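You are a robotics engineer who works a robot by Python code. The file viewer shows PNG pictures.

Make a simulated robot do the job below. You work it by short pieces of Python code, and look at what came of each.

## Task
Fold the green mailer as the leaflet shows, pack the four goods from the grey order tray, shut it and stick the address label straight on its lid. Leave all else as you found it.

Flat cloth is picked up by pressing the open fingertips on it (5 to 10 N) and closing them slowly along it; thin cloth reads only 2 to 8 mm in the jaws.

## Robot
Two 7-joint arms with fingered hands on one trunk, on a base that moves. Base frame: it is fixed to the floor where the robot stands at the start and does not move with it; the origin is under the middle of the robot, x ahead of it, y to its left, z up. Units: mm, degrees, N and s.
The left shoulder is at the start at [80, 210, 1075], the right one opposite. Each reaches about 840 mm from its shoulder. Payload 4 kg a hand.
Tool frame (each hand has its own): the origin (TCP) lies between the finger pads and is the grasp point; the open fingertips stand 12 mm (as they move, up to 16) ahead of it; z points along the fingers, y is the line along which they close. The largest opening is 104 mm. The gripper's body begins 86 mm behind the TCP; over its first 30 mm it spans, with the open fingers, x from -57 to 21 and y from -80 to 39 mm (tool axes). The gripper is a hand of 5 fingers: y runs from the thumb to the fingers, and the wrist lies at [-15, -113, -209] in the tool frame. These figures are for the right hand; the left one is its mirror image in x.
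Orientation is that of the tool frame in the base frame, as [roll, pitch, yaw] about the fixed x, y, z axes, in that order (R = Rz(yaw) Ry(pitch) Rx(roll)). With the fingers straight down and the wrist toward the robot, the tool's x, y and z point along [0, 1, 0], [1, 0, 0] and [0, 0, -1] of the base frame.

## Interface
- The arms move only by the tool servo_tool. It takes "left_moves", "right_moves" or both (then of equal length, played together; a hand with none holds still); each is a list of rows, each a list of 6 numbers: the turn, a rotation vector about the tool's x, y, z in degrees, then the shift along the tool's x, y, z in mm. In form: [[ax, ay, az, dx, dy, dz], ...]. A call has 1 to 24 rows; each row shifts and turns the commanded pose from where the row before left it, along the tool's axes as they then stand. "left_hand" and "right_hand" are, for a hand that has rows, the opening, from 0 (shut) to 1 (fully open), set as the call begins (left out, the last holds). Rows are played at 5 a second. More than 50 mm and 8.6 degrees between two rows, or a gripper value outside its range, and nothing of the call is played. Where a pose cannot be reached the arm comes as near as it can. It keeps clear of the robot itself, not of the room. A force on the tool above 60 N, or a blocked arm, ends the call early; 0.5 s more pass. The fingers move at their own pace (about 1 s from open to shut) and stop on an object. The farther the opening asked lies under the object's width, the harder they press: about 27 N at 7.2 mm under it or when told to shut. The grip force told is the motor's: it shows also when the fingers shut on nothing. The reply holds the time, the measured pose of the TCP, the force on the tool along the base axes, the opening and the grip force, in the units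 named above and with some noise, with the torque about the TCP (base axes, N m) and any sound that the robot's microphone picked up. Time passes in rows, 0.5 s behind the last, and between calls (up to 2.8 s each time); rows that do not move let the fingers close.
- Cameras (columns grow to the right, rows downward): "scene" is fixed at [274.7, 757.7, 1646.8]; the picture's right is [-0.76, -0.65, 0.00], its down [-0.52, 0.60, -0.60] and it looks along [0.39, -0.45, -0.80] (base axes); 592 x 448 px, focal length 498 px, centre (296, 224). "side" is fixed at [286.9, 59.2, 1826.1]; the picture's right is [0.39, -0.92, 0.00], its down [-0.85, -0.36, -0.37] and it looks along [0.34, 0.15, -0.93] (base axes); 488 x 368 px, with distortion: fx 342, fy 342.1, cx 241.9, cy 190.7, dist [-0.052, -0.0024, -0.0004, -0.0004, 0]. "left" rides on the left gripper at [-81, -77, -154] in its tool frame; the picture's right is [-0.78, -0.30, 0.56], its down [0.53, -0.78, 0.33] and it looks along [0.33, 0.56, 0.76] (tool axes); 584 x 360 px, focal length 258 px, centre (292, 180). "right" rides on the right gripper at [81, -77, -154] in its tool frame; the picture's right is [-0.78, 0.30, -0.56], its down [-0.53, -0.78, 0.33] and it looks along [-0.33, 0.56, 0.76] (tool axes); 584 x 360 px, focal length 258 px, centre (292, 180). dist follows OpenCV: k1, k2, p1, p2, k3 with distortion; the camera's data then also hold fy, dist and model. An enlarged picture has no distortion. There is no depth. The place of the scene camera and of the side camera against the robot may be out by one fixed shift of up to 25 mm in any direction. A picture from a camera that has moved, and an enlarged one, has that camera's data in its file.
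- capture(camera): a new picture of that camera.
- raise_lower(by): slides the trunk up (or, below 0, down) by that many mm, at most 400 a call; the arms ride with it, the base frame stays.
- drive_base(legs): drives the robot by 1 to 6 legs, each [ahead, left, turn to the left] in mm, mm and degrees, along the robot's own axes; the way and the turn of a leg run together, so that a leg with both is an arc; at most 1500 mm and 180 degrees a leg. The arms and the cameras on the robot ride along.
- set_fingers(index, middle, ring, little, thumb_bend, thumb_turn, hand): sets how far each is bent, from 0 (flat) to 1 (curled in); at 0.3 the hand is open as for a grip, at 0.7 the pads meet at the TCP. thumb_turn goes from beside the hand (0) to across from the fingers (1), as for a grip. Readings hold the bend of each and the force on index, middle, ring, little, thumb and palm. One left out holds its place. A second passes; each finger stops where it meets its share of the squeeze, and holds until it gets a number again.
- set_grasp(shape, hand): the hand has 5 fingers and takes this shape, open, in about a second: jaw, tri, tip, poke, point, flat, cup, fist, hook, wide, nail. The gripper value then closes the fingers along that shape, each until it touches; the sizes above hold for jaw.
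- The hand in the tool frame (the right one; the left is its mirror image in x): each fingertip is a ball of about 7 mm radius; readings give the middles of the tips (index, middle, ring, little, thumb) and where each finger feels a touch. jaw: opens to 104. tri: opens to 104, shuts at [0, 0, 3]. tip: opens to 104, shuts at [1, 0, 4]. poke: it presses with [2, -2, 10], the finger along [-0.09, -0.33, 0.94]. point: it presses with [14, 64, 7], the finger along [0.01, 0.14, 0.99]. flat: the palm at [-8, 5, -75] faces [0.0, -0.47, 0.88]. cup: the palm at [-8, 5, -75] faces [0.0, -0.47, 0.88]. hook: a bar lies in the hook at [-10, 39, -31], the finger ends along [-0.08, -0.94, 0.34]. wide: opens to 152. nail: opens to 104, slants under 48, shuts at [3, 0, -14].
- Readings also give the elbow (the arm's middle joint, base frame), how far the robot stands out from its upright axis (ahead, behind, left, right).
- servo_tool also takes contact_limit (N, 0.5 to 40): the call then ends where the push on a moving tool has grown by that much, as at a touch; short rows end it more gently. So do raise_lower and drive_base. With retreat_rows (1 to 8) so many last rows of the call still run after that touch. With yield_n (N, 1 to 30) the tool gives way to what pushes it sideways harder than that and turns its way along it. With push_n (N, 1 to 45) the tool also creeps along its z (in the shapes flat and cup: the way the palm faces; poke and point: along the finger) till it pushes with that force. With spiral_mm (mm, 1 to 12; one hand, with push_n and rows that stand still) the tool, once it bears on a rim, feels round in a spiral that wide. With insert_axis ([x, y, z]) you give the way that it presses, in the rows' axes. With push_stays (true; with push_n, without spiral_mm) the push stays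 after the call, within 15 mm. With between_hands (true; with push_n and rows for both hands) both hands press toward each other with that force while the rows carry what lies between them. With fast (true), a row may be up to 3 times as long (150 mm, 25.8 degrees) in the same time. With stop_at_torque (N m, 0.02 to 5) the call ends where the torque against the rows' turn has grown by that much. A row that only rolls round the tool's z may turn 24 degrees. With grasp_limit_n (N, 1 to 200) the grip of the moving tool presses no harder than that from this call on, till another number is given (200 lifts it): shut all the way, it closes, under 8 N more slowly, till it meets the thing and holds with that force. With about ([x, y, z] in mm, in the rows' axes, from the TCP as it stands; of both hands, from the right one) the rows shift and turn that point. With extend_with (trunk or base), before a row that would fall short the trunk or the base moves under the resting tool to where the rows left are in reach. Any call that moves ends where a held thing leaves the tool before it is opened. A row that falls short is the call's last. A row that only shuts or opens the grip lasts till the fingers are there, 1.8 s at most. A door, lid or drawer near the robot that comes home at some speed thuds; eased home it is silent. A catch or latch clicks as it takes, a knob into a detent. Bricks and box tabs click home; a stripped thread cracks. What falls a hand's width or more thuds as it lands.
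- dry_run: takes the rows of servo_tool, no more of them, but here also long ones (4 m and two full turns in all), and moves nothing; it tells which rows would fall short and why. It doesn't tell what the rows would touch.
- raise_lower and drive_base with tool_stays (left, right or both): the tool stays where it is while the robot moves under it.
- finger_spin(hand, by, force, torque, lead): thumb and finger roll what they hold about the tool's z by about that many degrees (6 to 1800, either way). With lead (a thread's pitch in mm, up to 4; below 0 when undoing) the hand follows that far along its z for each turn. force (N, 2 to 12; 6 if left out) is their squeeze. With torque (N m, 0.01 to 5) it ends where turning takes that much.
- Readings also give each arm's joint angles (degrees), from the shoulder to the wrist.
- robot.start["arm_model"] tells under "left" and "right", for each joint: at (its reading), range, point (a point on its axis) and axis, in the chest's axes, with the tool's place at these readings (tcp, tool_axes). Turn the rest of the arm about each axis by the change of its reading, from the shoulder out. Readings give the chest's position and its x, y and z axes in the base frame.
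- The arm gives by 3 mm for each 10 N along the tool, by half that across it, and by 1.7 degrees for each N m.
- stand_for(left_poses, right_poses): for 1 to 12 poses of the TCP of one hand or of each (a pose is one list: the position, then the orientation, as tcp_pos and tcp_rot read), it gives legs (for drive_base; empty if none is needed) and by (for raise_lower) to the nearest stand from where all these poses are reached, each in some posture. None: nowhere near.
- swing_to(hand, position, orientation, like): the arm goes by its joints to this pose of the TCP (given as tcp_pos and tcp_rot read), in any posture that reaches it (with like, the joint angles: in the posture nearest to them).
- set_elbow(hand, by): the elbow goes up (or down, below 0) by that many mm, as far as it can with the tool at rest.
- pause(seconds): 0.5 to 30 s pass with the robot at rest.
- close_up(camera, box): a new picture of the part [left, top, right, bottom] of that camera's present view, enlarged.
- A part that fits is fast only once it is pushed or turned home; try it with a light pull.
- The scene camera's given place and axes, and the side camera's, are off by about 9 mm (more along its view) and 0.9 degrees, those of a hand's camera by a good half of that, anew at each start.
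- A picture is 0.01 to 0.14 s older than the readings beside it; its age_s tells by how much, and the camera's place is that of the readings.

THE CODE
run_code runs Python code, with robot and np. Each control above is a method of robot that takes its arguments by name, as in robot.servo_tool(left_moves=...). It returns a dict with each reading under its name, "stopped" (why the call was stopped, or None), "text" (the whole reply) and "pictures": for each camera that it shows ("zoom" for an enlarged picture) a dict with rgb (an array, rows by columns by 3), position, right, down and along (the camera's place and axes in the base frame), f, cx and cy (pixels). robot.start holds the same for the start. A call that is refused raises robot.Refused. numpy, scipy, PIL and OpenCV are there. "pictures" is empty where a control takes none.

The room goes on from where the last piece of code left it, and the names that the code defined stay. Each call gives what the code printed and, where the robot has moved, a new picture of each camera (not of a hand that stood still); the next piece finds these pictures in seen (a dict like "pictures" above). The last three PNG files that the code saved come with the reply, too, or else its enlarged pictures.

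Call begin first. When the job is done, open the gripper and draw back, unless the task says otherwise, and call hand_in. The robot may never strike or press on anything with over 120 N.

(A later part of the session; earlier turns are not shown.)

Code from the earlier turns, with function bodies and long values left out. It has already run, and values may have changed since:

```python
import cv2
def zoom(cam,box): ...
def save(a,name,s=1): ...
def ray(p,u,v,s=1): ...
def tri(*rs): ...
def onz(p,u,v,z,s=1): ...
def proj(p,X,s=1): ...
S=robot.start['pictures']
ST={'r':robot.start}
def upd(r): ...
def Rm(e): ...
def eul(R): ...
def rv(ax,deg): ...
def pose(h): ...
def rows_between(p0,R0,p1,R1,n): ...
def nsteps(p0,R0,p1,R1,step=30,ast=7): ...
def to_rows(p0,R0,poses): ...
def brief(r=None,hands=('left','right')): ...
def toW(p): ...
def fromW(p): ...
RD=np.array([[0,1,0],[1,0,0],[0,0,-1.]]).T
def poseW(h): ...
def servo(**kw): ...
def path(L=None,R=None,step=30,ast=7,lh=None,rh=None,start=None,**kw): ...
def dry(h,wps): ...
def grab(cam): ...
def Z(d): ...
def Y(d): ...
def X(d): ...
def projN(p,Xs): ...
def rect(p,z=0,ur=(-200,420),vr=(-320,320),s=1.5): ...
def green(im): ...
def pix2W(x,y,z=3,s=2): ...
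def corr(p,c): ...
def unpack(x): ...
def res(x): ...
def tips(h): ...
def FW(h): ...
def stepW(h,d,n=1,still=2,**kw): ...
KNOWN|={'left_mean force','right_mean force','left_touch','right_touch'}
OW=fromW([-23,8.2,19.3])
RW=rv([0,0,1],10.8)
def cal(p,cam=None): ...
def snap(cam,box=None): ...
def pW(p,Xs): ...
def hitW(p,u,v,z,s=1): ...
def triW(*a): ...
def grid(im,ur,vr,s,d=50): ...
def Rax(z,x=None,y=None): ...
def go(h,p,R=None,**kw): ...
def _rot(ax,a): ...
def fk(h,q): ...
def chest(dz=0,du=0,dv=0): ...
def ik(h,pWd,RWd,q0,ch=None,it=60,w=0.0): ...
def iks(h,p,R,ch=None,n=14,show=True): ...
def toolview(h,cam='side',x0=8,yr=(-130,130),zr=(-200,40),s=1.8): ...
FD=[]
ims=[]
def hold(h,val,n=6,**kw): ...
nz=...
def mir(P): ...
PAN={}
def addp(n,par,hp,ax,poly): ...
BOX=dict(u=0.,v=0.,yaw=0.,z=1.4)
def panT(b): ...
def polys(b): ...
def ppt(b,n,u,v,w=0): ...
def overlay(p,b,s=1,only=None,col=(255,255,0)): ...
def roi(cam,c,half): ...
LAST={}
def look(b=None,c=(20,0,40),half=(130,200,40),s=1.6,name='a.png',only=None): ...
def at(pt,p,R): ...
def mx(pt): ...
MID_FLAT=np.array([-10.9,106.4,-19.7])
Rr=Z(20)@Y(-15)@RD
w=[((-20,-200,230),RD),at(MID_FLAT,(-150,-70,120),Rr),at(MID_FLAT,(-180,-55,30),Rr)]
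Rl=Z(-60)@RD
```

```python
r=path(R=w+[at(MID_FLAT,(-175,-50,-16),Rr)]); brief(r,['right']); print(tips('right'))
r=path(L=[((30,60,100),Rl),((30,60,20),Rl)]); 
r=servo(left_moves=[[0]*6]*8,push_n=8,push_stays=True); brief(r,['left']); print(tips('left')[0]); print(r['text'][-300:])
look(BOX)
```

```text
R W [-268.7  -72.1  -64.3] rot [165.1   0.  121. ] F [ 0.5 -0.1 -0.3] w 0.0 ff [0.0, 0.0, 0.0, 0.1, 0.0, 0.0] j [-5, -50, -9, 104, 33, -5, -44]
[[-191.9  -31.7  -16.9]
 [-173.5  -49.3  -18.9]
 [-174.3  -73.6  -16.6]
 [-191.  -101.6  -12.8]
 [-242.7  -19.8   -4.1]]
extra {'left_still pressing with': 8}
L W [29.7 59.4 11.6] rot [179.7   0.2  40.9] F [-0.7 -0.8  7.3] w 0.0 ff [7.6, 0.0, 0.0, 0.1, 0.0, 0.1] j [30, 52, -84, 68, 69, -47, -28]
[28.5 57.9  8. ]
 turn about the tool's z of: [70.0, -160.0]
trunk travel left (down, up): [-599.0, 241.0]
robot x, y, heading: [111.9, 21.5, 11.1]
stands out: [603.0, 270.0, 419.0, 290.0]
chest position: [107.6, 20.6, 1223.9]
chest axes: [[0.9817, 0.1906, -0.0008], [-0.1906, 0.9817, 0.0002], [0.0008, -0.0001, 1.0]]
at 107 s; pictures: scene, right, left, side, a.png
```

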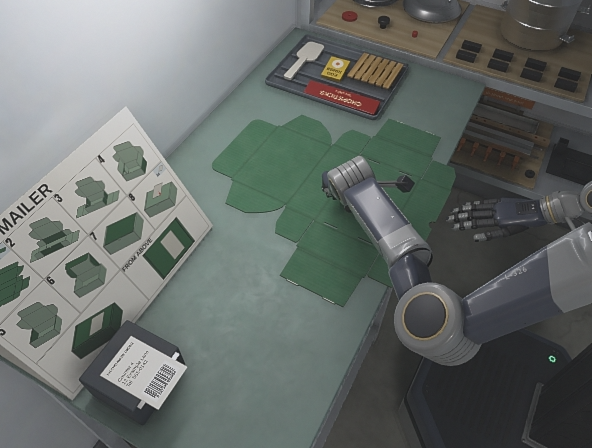

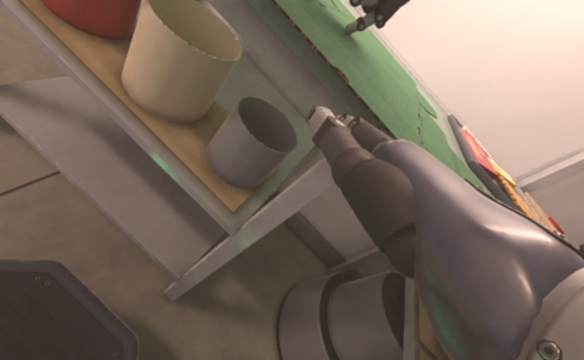

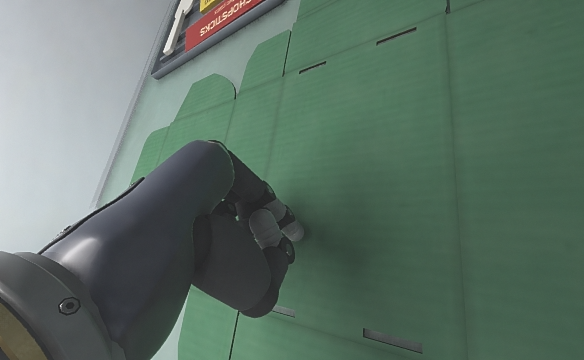

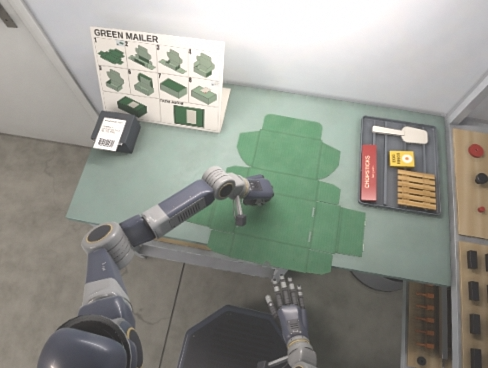

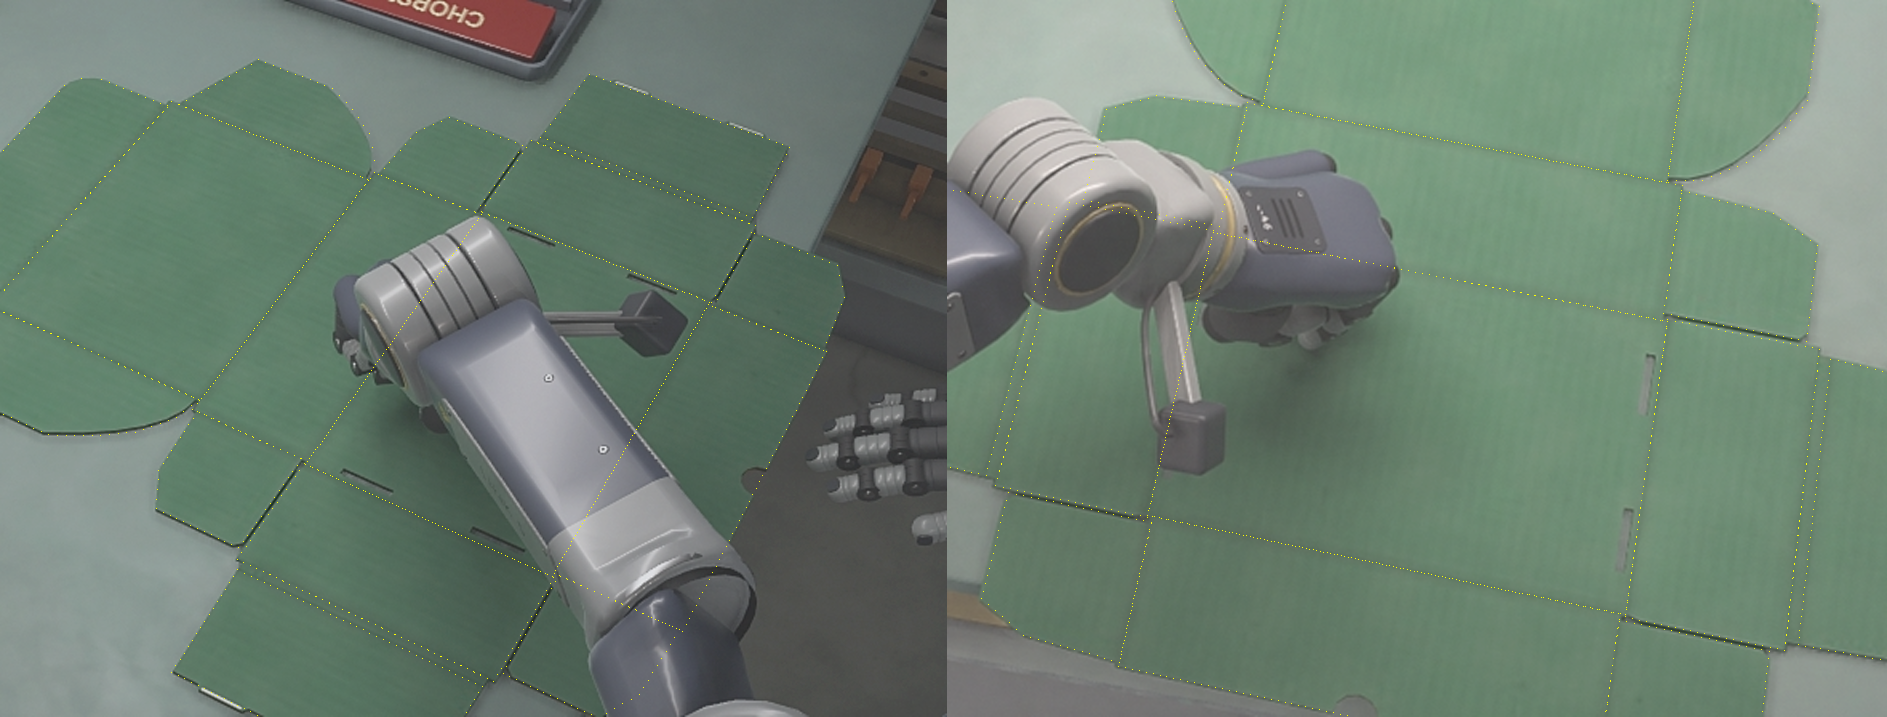

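```python
KNOWN|={'left_still pressing with','right_still pressing with'}
go('left',(30,60,45),Rl)
upd(robot.set_grasp(shape='jaw',hand='left'))
Rl=Z(-75)@RD
r=path(L=[((30,-10,45),Rl),((30,-10,19),Rl)],lh=0.85)
r=servo(left_moves=[[0]*6]*10,push_n=12,push_stays=True); brief(r,['left']); print(tips('left'))
def wallpt(th,r,off,v):  # front wall: point at radius r, off mm outside of the mid-plane
    t=np.radians(th); return np.array([-77-r*np.cos(t)-off*np.sin(t),v,1.4+r*np.sin(t)-off*np.cos(t)])
r=path(R=[at(MID_FLAT,(-137,-30,-17),Rr)],step=8); print(tips('right')[1],FW('right'))
for th in (10,25,45):
    r=path(R=[at(MID_FLAT,wallpt(th,60,9,-30),Rr)],step=5); upd(robot.pause(seconds=0.6)); print(th,tips('right')[1],ST['r']['right_mean force'],ST['r']['right_finger forces'],ST['r']['left_mean force'])
BOX['F']=45
look(BOX)
```

```text
L W [30.7 -9.3 12.1] rot [179.4  -0.2  25.6] F [ 0.   0.  10.6] w 86.9 ff [0.1, 8.5, 0.0, 0.0, 2.8, 0.1] j [14, 54, -78, 56, 80, -50, -46]
[[ 37.3 -59.4   8.8]
 [ 54.4 -55.7   9.7]
 [ 69.9 -52.   12.9]
 [ 84.1 -47.8  28.9]
 [ 18.4  39.2   8.9]]
[-136.5  -31.7  -18.2] [-1.5 -0.  -0.8]
10 [-139.6  -29.4    4.3] [-1.69, -0.64, -2.24] [0.1, 0.7, 2.2, 0.0, 0.1, 0.1] [-0.66, -0.74, 12.28]
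25 [-134.4  -27.8   15.5] [-2.11, 0.54, -2.26] [0.0, 3.6, 0.1, 0.0, 0.0, 0.0] [0.19, -0.89, 11.82]
45 [-127.6  -32.5   39.1] [-2.7, -0.11, -2.98] [0.0, 3.3, 0.1, 0.0, 0.0, 0.0] [1.26, -1.84, 11.08]
at 121 s; pictures: scene, right, left, side, a.png
```

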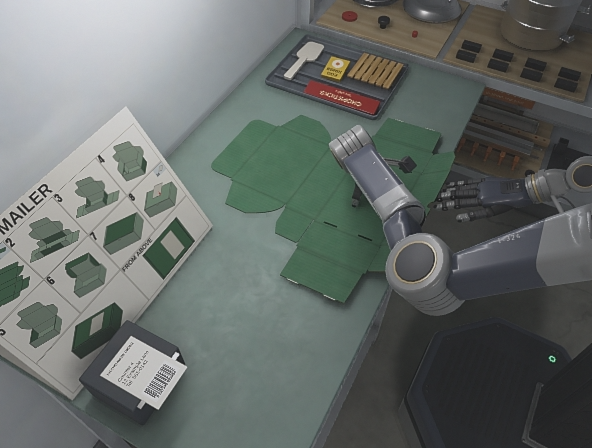

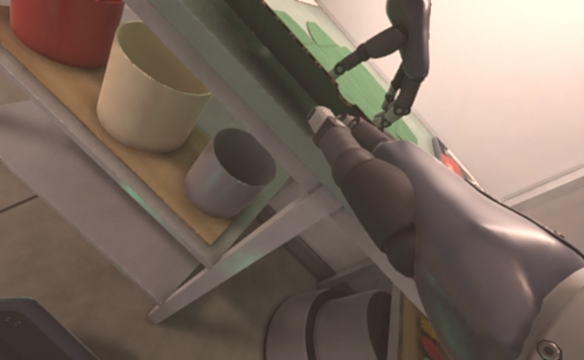

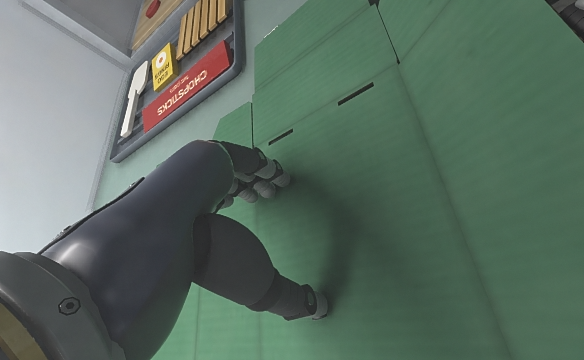

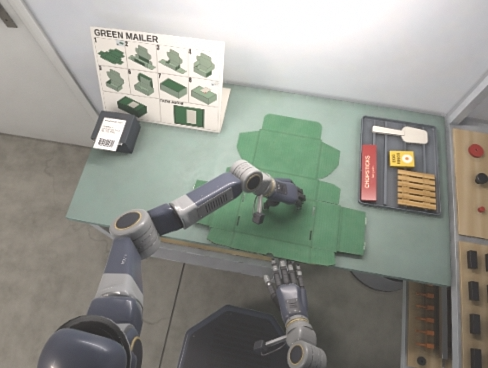

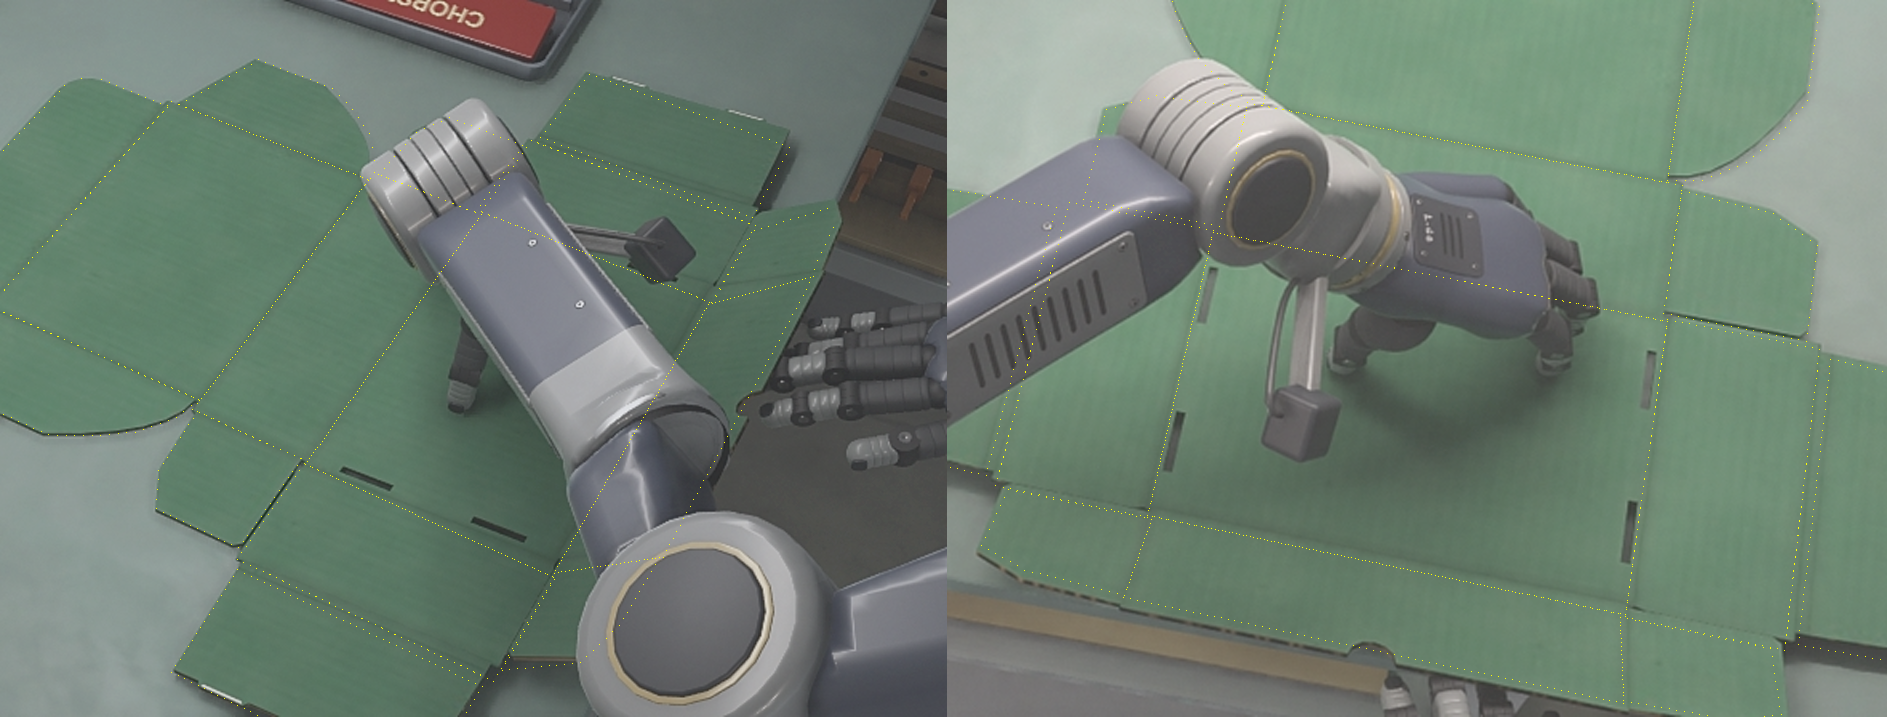

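```python
print(tips('left')[[1,4]])
r=servo(left_moves=[[0]*6]*8,push_n=24,push_stays=True); brief(r); print(tips('left')[[1,4]])
def MF(h): return RW.T@np.array(ST['r'][h+'_mean force'])
for th in (60,75,90):
    r=path(R=[at(MID_FLAT,wallpt(th,58,9,-25),Rr)],step=5); upd(robot.pause(seconds=0.6)); print(th,tips('right')[1],MF('right'),ST['r']['right_finger forces'],MF('left'))
BOX['F']=90
look(BOX)
```

```text
[[ 53.6 -54.9  12.2]
 [ 19.   39.4  13.2]]
L W [ 31.8 -11.   14. ] rot [179.4  -0.3  25.8] F [-0.7 -1.1 22.4] w 87.2 ff [0.1, 12.2, 0.0, 0.1, 10.5, 0.0] j [14, 54, -77, 55, 80, -50, -46]
R W [-223.1  -53.3   -8.4] rot [165.4   0.1 120.7] F [-2.3 -0.8 -4.5] w 0.0 ff [0.1, 4.9, 0.0, 0.0, 0.0, 0.0] j [14, -48, -18, 115, 21, -22, -43]
[[ 55.3 -54.7  11.2]
 [ 18.1  39.3  10.6]]
60 [-111.1  -27.7   53.6] [-3.7 -1.4 -2.5] [0.0, 3.7, 0.1, 0.1, 0.1, 0.0] [-0.8 -0.8 22.9]
75 [-99.9 -23.   57.6] [-3.3 -1.4 -1. ] [0.1, 3.3, 0.0, 0.0, 0.1, 0.0] [-0.4 -0.8 24.3]
90 [-87.9 -23.8  58. ] [-4.  -0.3 -0.6] [0.1, 3.6, 0.0, 0.0, 0.1, 0.0] [-0.  -0.9 24.2]
at 128 s; pictures: scene, right, left, side, a.png
```

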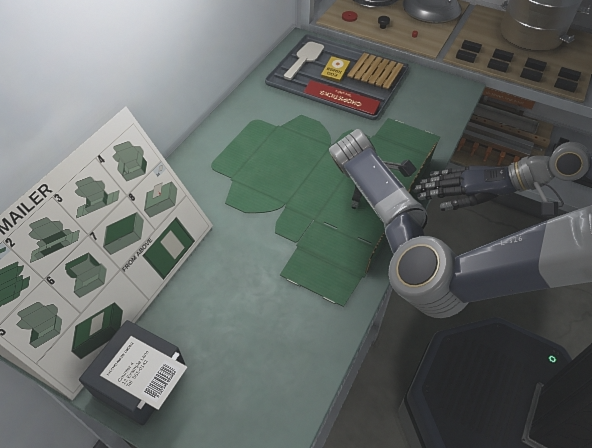

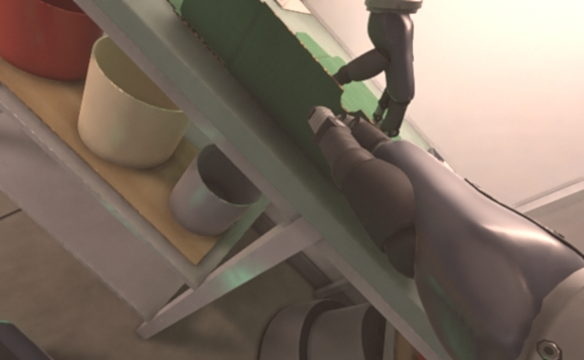

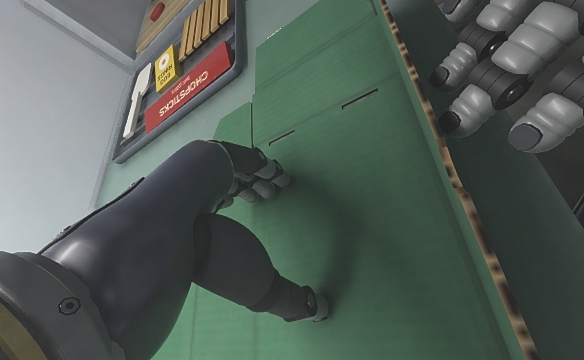

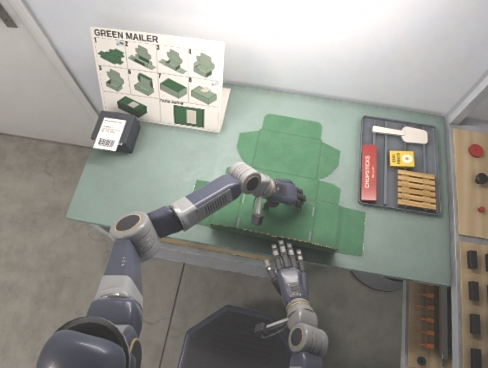

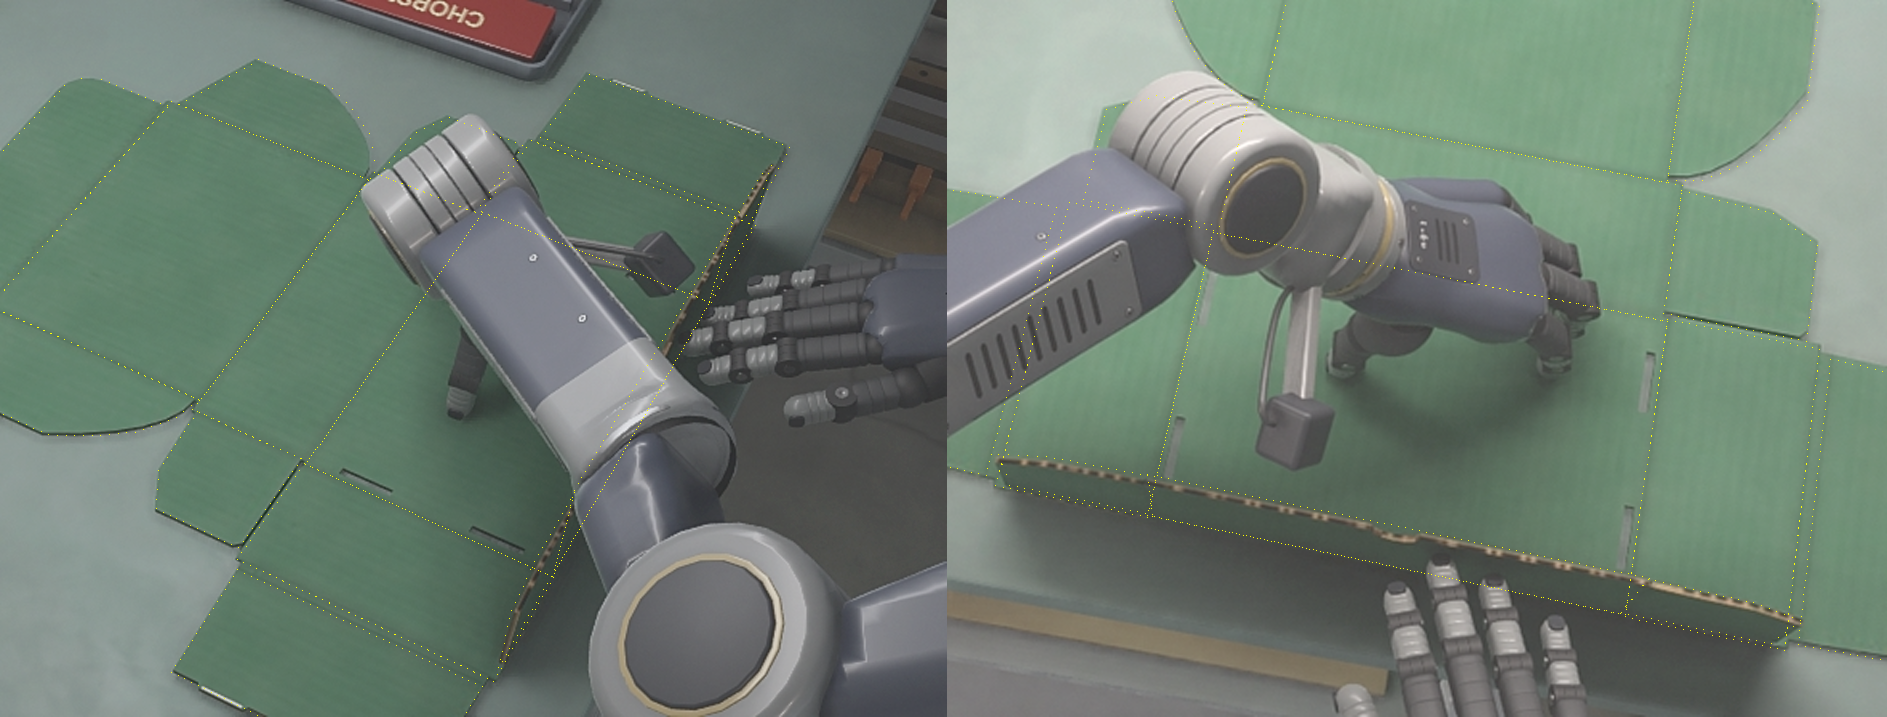

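```python
for th in (82,74,66,58,50,40,30):
    r=path(R=[at(MID_FLAT,wallpt(th,58,9,-25),Rr)],step=5); upd(robot.pause(seconds=0.6)); print(th,tips('right')[1],MF('right'),ST['r']['right_finger forces'])
    if max(ST['r']['right_finger forces'])<0.25: break
BOX['F']=th+4
look(BOX)
```

```text
82 [-96.3 -24.1  60.2] [-2.3  0.4  0.1] [0.0, 2.2, 0.1, 0.0, 0.1, 0.0]
74 [-98.5 -25.5  56.3] [-2.  -0.2  0.3] [0.0, 1.7, 0.0, 0.0, 0.0, 0.1]
66 [-110.3  -24.7   47.6] [-0.7  0.  -0.8] [0.1, 0.8, 0.1, 0.1, 0.0, 0.0]
58 [-114.1  -24.4   43.3] [-0.2 -0.1 -0.4] [0.1, 0.8, 0.0, 0.0, 0.0, 0.1]
50 [-121.7  -24.3   35.9] [-0.   0.   0.3] [0.1, 0.0, 0.0, 0.0, 0.0, 0.0]
at 136 s; pictures: scene, right, side, a.png
```

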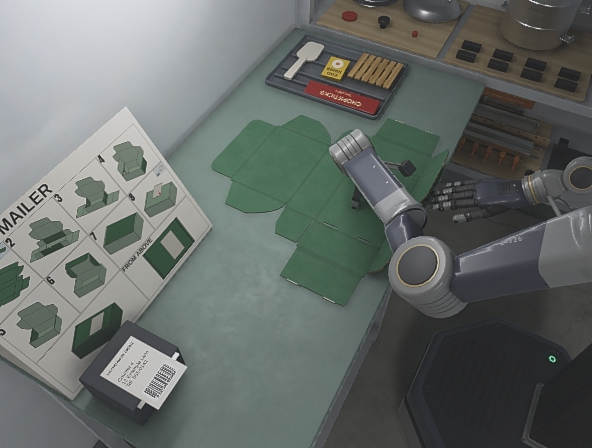

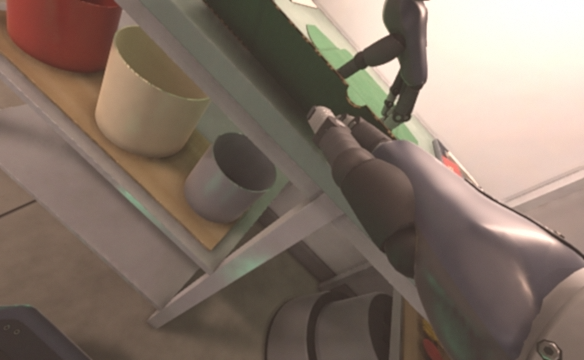

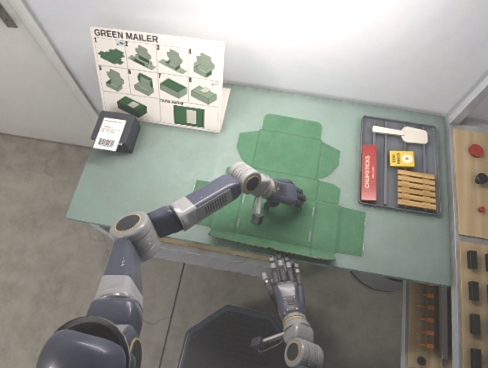

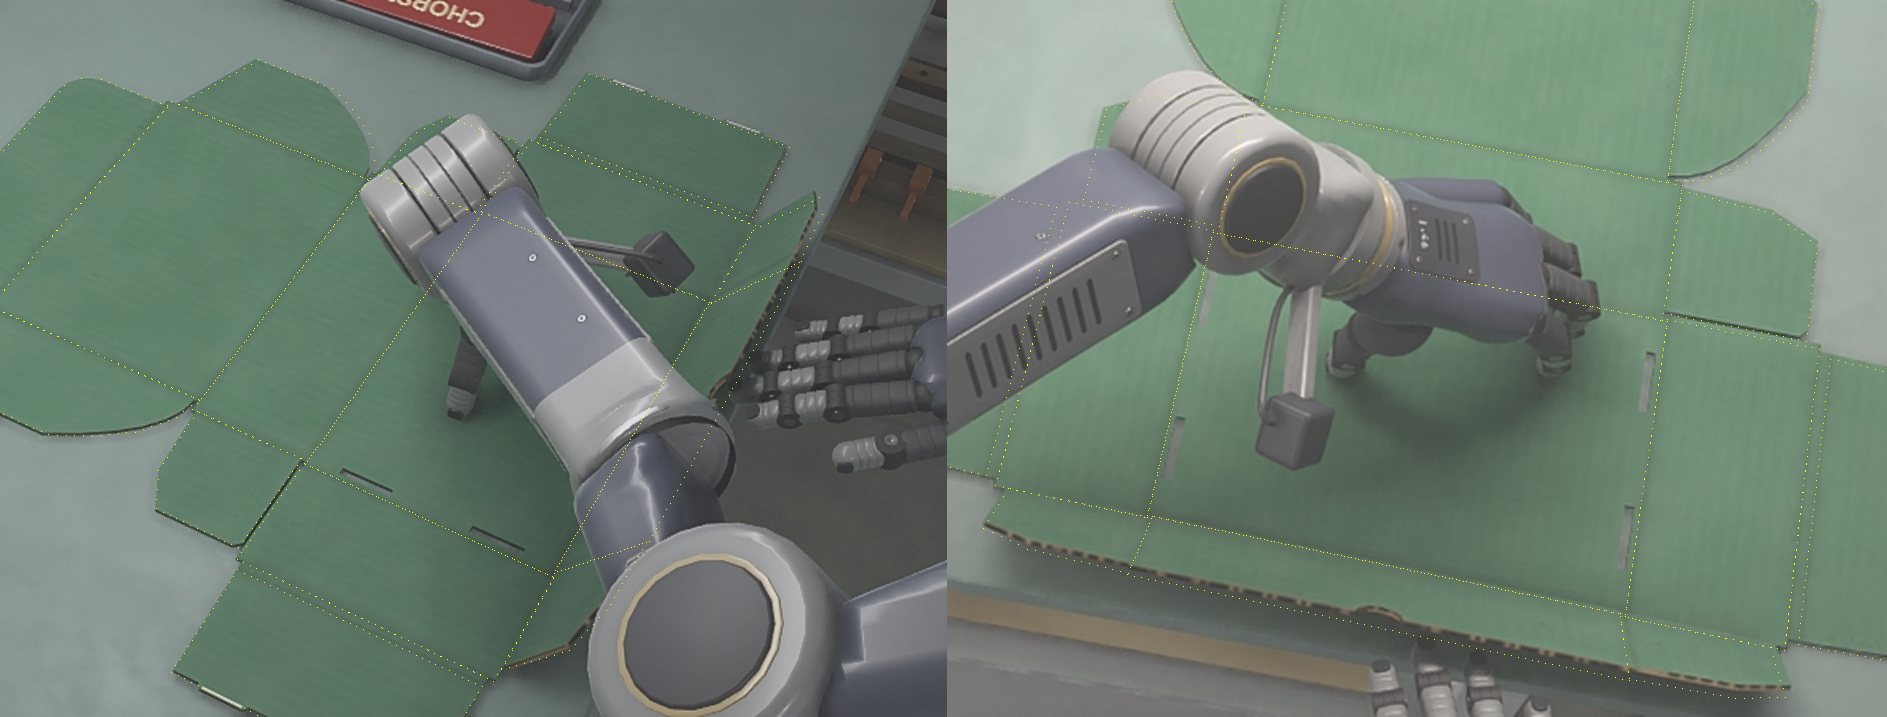

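```python
go('left',(30,-10,60),Rl); go('left',(-60,150,170),Z(-40)@RD)
BOX['F']=57
# hand model (right hand tool frame)
MCP=np.array([[12,32,-82],[-10,36,-81],[-29,31,-84],[-46,20,-90.]]); FL=np.array([[47,25,17],[50,27,18],[48,25,17],[40,20,16.]])
def chain(base,tip,L,bend_dir,k=0.75):
    d=tip-base; D=np.linalg.norm(d); e1=d/D; e2=bend_dir-e1*(bend_dir@e1); e2/=np.linalg.norm(e2)
    best=None
    for a in np.radians(np.arange(0,125,3)):
        an=np.array([0,a,a+k*a]); P=np.cumsum(np.c_[L*np.cos(an),L*np.sin(an)],0); e=abs(np.linalg.norm(P[-1])-D)
        if best is None or e<best[0]: best=(e,P)
    P=best[1]; th=-np.arctan2(P[-1,1],P[-1,0]); P=P@np.array([[np.cos(th),np.sin(th)],[-np.sin(th),np.cos(th)]])*D/np.linalg.norm(P[-1])
    return [base]+[base+p[0]*e1-p[1]*e2 for p in P]
def handS(h,tp=None):
    tp=np.array(ST['r'][h+'_fingertips'] if tp is None else tp,float).copy()
    if h=='left': tp[:,0]*=-1
    out=[];nm=[]
    def cap(a,b,r1,r2,n,name):
        for t in np.linspace(0,1,n): out.append([*(np.array(a)*(1-t)+np.array(b)*t),r1*(1-t)+r2*t]); nm.append(name)
    for i,f in enumerate(['idx','mid','rng','lit']):
        d=tp[i]-MCP[i]; c=chain(MCP[i],tp[i],FL[i],np.array([0,d[2],-d[1]]))
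        cap(c[0],c[1],10.5,9,6,f+'1');cap(c[1],c[2],9,8,4,f+'2');cap(c[2],c[3],7.5,7.3,4,f+'3')
        cap(np.array([MCP[i][0]*0.6-6,-52,-132]),MCP[i]+[0,-8,-6],19,14,7,'palm')
    b=np.array([8,-24,-102.]); d=tp[4]-b
    c=chain(b,tp[4],np.array([49,37,25.]),np.array([0.3*np.sign(d[0])*0,-1,0.15]),1.5)
    cap(c[0],c[1],17,12,5,'th1');cap(c[1],c[2],10.5,9,5,'th2');cap(c[2],c[3],8.5,8,4,'th3')
    cap((-15,-76,-160),(-15,-113,-209),40,58,3,'wrist'); cap((30,-85,-168),(81,-80,-160),14,25,3,'cam')
    out=np.array(out)
    if h=='left': out[:,0]*=-1
    return out,np.array(nm)
def pdist(P2,poly):
    a=poly[:,:2];b=np.roll(a,-1,0);ab=b-a;ap=P2[:,None]-a[None]
    t=np.clip((ap*ab).sum(-1)/(ab*ab).sum(-1),0,1);d=np.linalg.norm(ap-t[...,None]*ab,axis=-1).min(1)
    cr=ab[None,:,0]*ap[...,1]-ab[None,:,1]*ap[...,0]; ins=(cr>=0).all(1)|(cr<=0).all(1)
    return np.where(ins,0,d)
def edge_u(v): return -120.5-0.025*v
def clear(h,p,R,b=None,tp=None,HS=None,thr=12):
    Sx,nm=HS or handS(h,tp); Xs=Sx[:,:3]@R.T+p; r=Sx[:,3]; out={}
    if b is not None:
        for n,(Rp,t) in panT(b).items():
            L=(Xs-t)@Rp; d=np.hypot(pdist(L[:,:2],PAN[n]['poly']),L[:,2])-1.4-r; i=d.argmin()
            if d[i]<thr: out[n]=(round(float(d[i]),1),str(nm[i]))
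    du=np.maximum(edge_u(Xs[:,1])-Xs[:,0],0); dz=np.maximum(np.maximum(Xs[:,2],-30-Xs[:,2]),0); d=np.hypot(du,dz)-r; i=d.argmin()
    if d[i]<thr: out['table']=(round(float(d[i]),1),str(nm[i]))
    for n,(lo,hi) in OBS.items():
        d=np.linalg.norm(np.maximum(np.maximum(np.array(lo)-Xs,Xs-np.array(hi)),0),axis=1)-r; i=d.argmin()
        if d[i]<thr+10: out[n]=(round(float(d[i]),1),str(nm[i]))
    return out
def hh(pl,Rl_,pr,Rr_,tl=None,tr=None):
    a,na=handS('left',tl);b,nb=handS('right',tr);A=a[:,:3]@Rl_.T+pl;B=b[:,:3]@Rr_.T+pr
    d=np.linalg.norm(A[:,None]-B[None],axis=-1)-a[:,3][:,None]-b[:,3][None]; i,j=np.unravel_index(d.argmin(),d.shape); return round(d[i,j],1),str(na[i]),str(nb[j])
OBS={'tray':((90,-520,0),(420,-240,45)),'leaflet':((255,238,0),(420,700,330)),'shelf':((-700,-900,-800),(600,-555,1200))}
t1=snap('side',[350,110,450,220]);t2=snap('scene',[255,25,420,130]);save(t1['rgb'],'a.png',2.4);save(t2['rgb'],'b.png',2.4)
```

```text
at 139 s; pictures: scene, left, side, a.png, b.png
```

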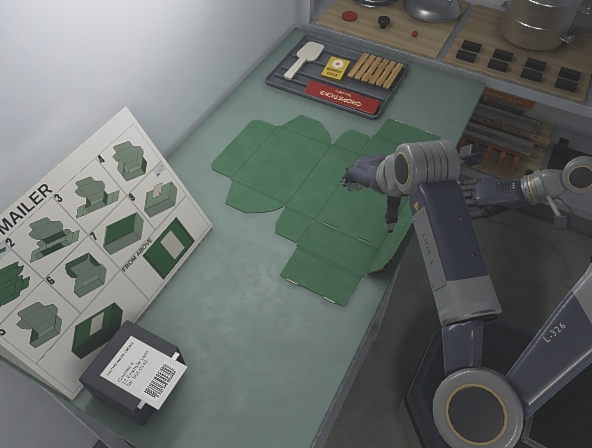

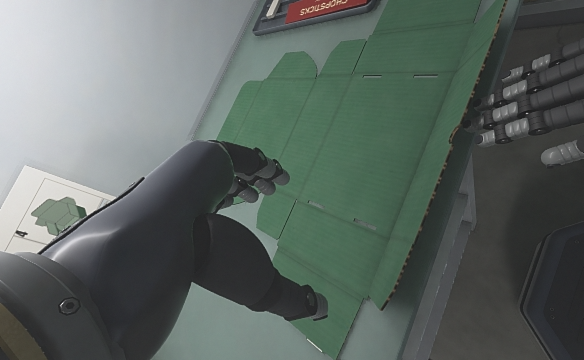

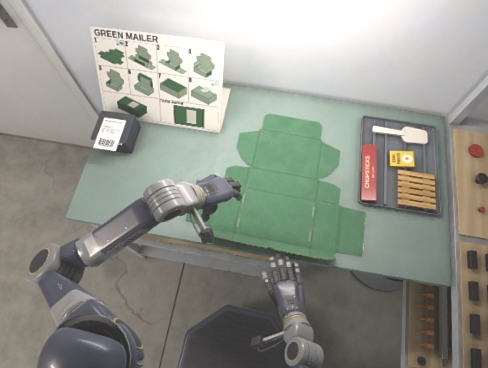

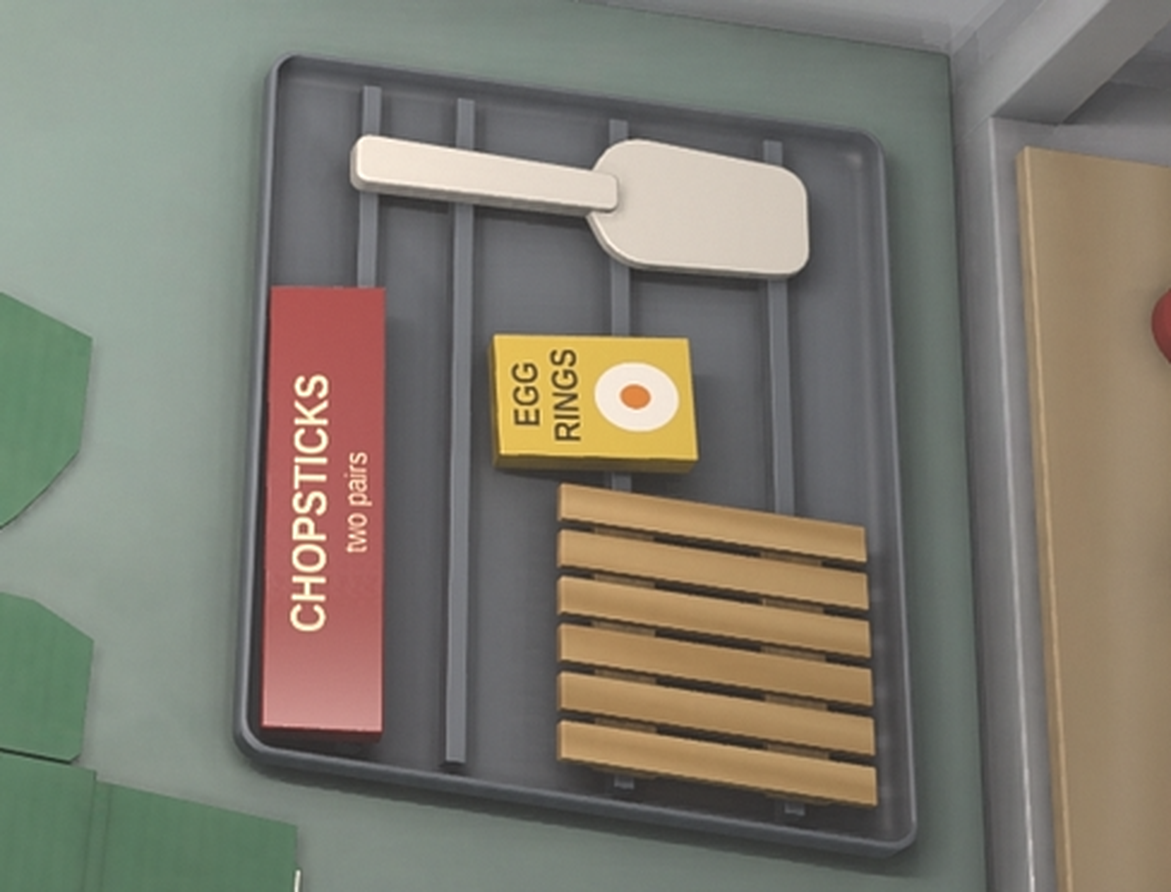

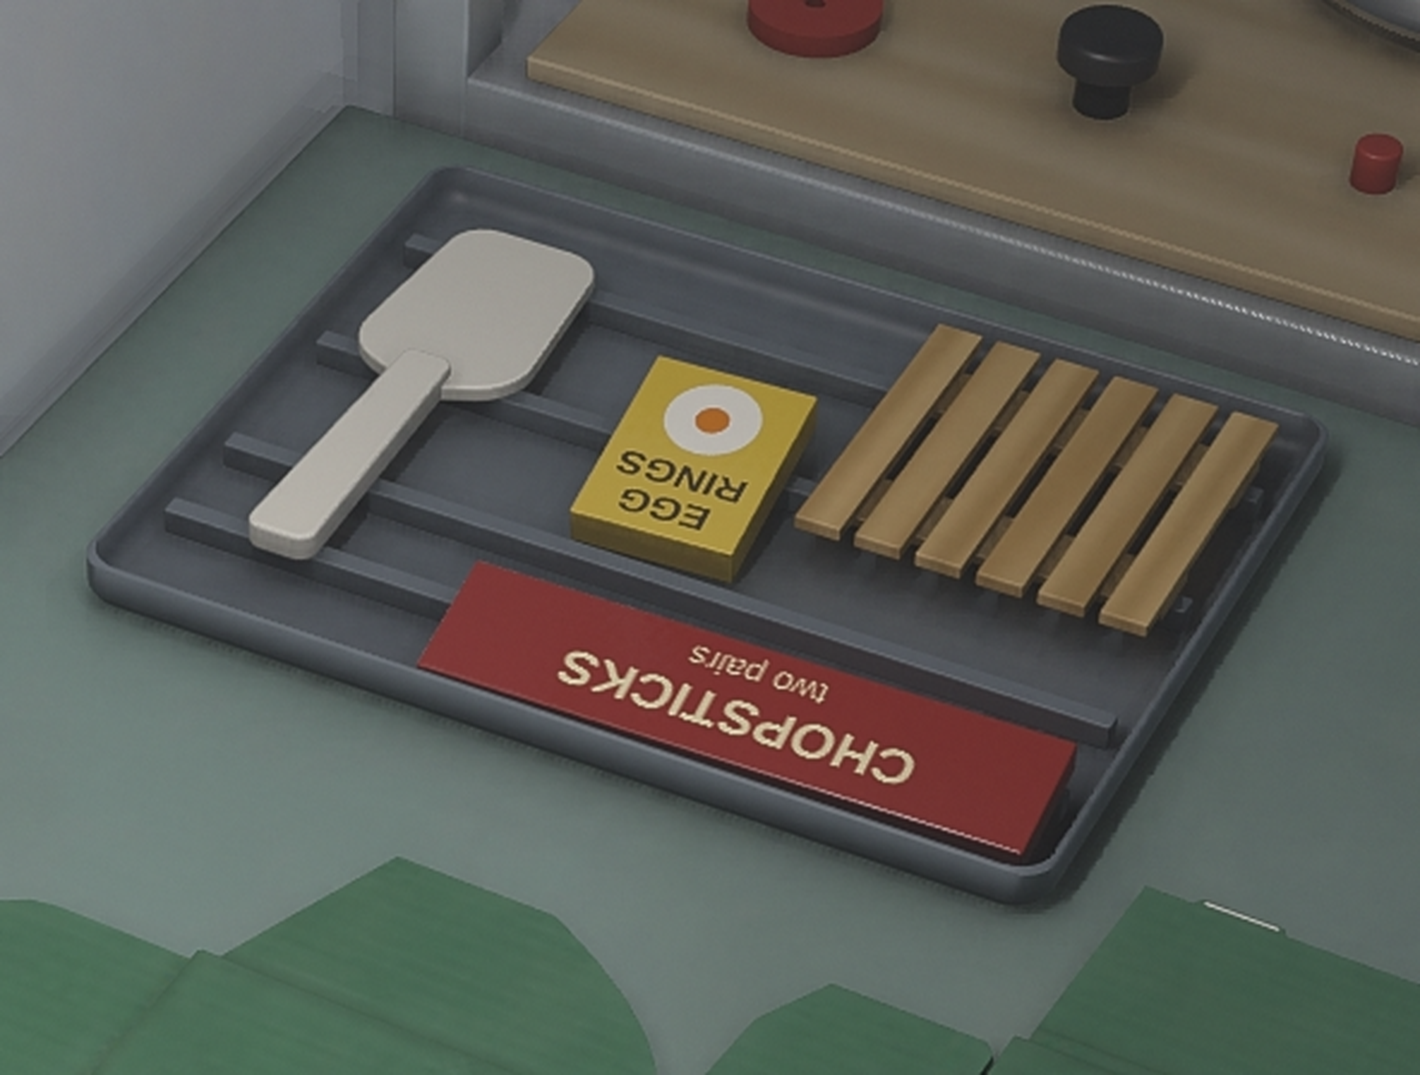

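```python
G={'chop_bl':((272,287),(418,664)),'chop_br':((385,289),(478,562)),'chop_fl':((262,726),(1022,853)),'chop_fr':((382,733),(1076,744)),
'egg_bl':((493,335),(571,509)),'egg_br':((690,338),(659,357)),'egg_fl':((498,455),(734,556)),'egg_fr':((697,460),(816,395)),
'tri_bl':((561,484),(795,517)),'tri_br':((865,528),(940,324)),'tri_fl':((561,757),(1146,627)),'tri_fr':((877,803),(1278,423)),
'pad_h':((356,160),(283,540)),'pad_n':((618,190),(428,353)),'pad_e':((808,225),(540,238)),'shelfc':((1026,147),(528,59)),'tabc':((948,55),(347,105))}
GP={}
for k,(a,b) in G.items():
    GP[k],e=triW((t1,*a,2.4),(t2,*b,2.4)); print(k,GP[k],e)
for a,b in[('chop_bl','chop_fl'),('chop_bl','chop_br'),('egg_bl','egg_br'),('egg_bl','egg_fl'),('tri_bl','tri_br'),('tri_bl','tri_fl'),('pad_h','pad_e')]: print(a,b,np.linalg.norm(GP[a]-GP[b]).round(1))
p=snap('side',[100,220,340,368]); save(p['rgb'],'a.png',2)
p=snap('scene',[300,230,592,448]); save(p['rgb'],'b.png',2)
print(ST['r']['stands out'],ST['r']['robot x, y, heading'])
```

```text
chop_bl [ 304.7 -240.2   15. ] [0.5 0.5]
chop_br [ 307.8 -283.9   23.8] [0.5 0.5]
chop_fl [ 105.7 -252.5   16.2] [0.5 0.5]
chop_fr [ 108.8 -295.9   25.2] [0.3 0.3]
egg_bl [ 299.6 -331.4   16.9] [0.4 0.4]
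egg_br [ 308.3 -407.    26.3] [1. 1.]
egg_fl [ 243.9 -336.4   16.8] [0.6 0.6]
egg_fr [ 252.1 -410.6   28.5] [0. 0.]
tri_bl [ 234.7 -361.1   19.3] [0.4 0.4]
tri_br [ 240.2 -481.4   18.8] [0.5 0.5]
tri_fl [ 115.7 -366.5   19.2] [0.5 0.5]
tri_fr [ 121.2 -486.    19.9] [0.8 0.8]
pad_h [ 370.6 -268.9   18.9] [1.3 1.3]
pad_n [ 378.5 -378.    20.2] [0.5 0.5]
pad_e [ 378.9 -457.4   18.8] [0.2 0.2]
shelfc [ 430.7 -543.1   26. ] [0.7 0.7]
tabc [ 494.9 -527.    -3.2] [0.5 0.5]
chop_bl chop_fl 199.3
chop_bl chop_br 44.6
egg_bl egg_br 76.7
egg_bl egg_fl 56.0
tri_bl tri_br 120.4
tri_bl tri_fl 119.2
pad_h pad_e 188.7
[525.0, 270.0, 509.0, 288.0] [111.9, 21.5, 11.1]
at 139 s; pictures: a.png, b.png
```

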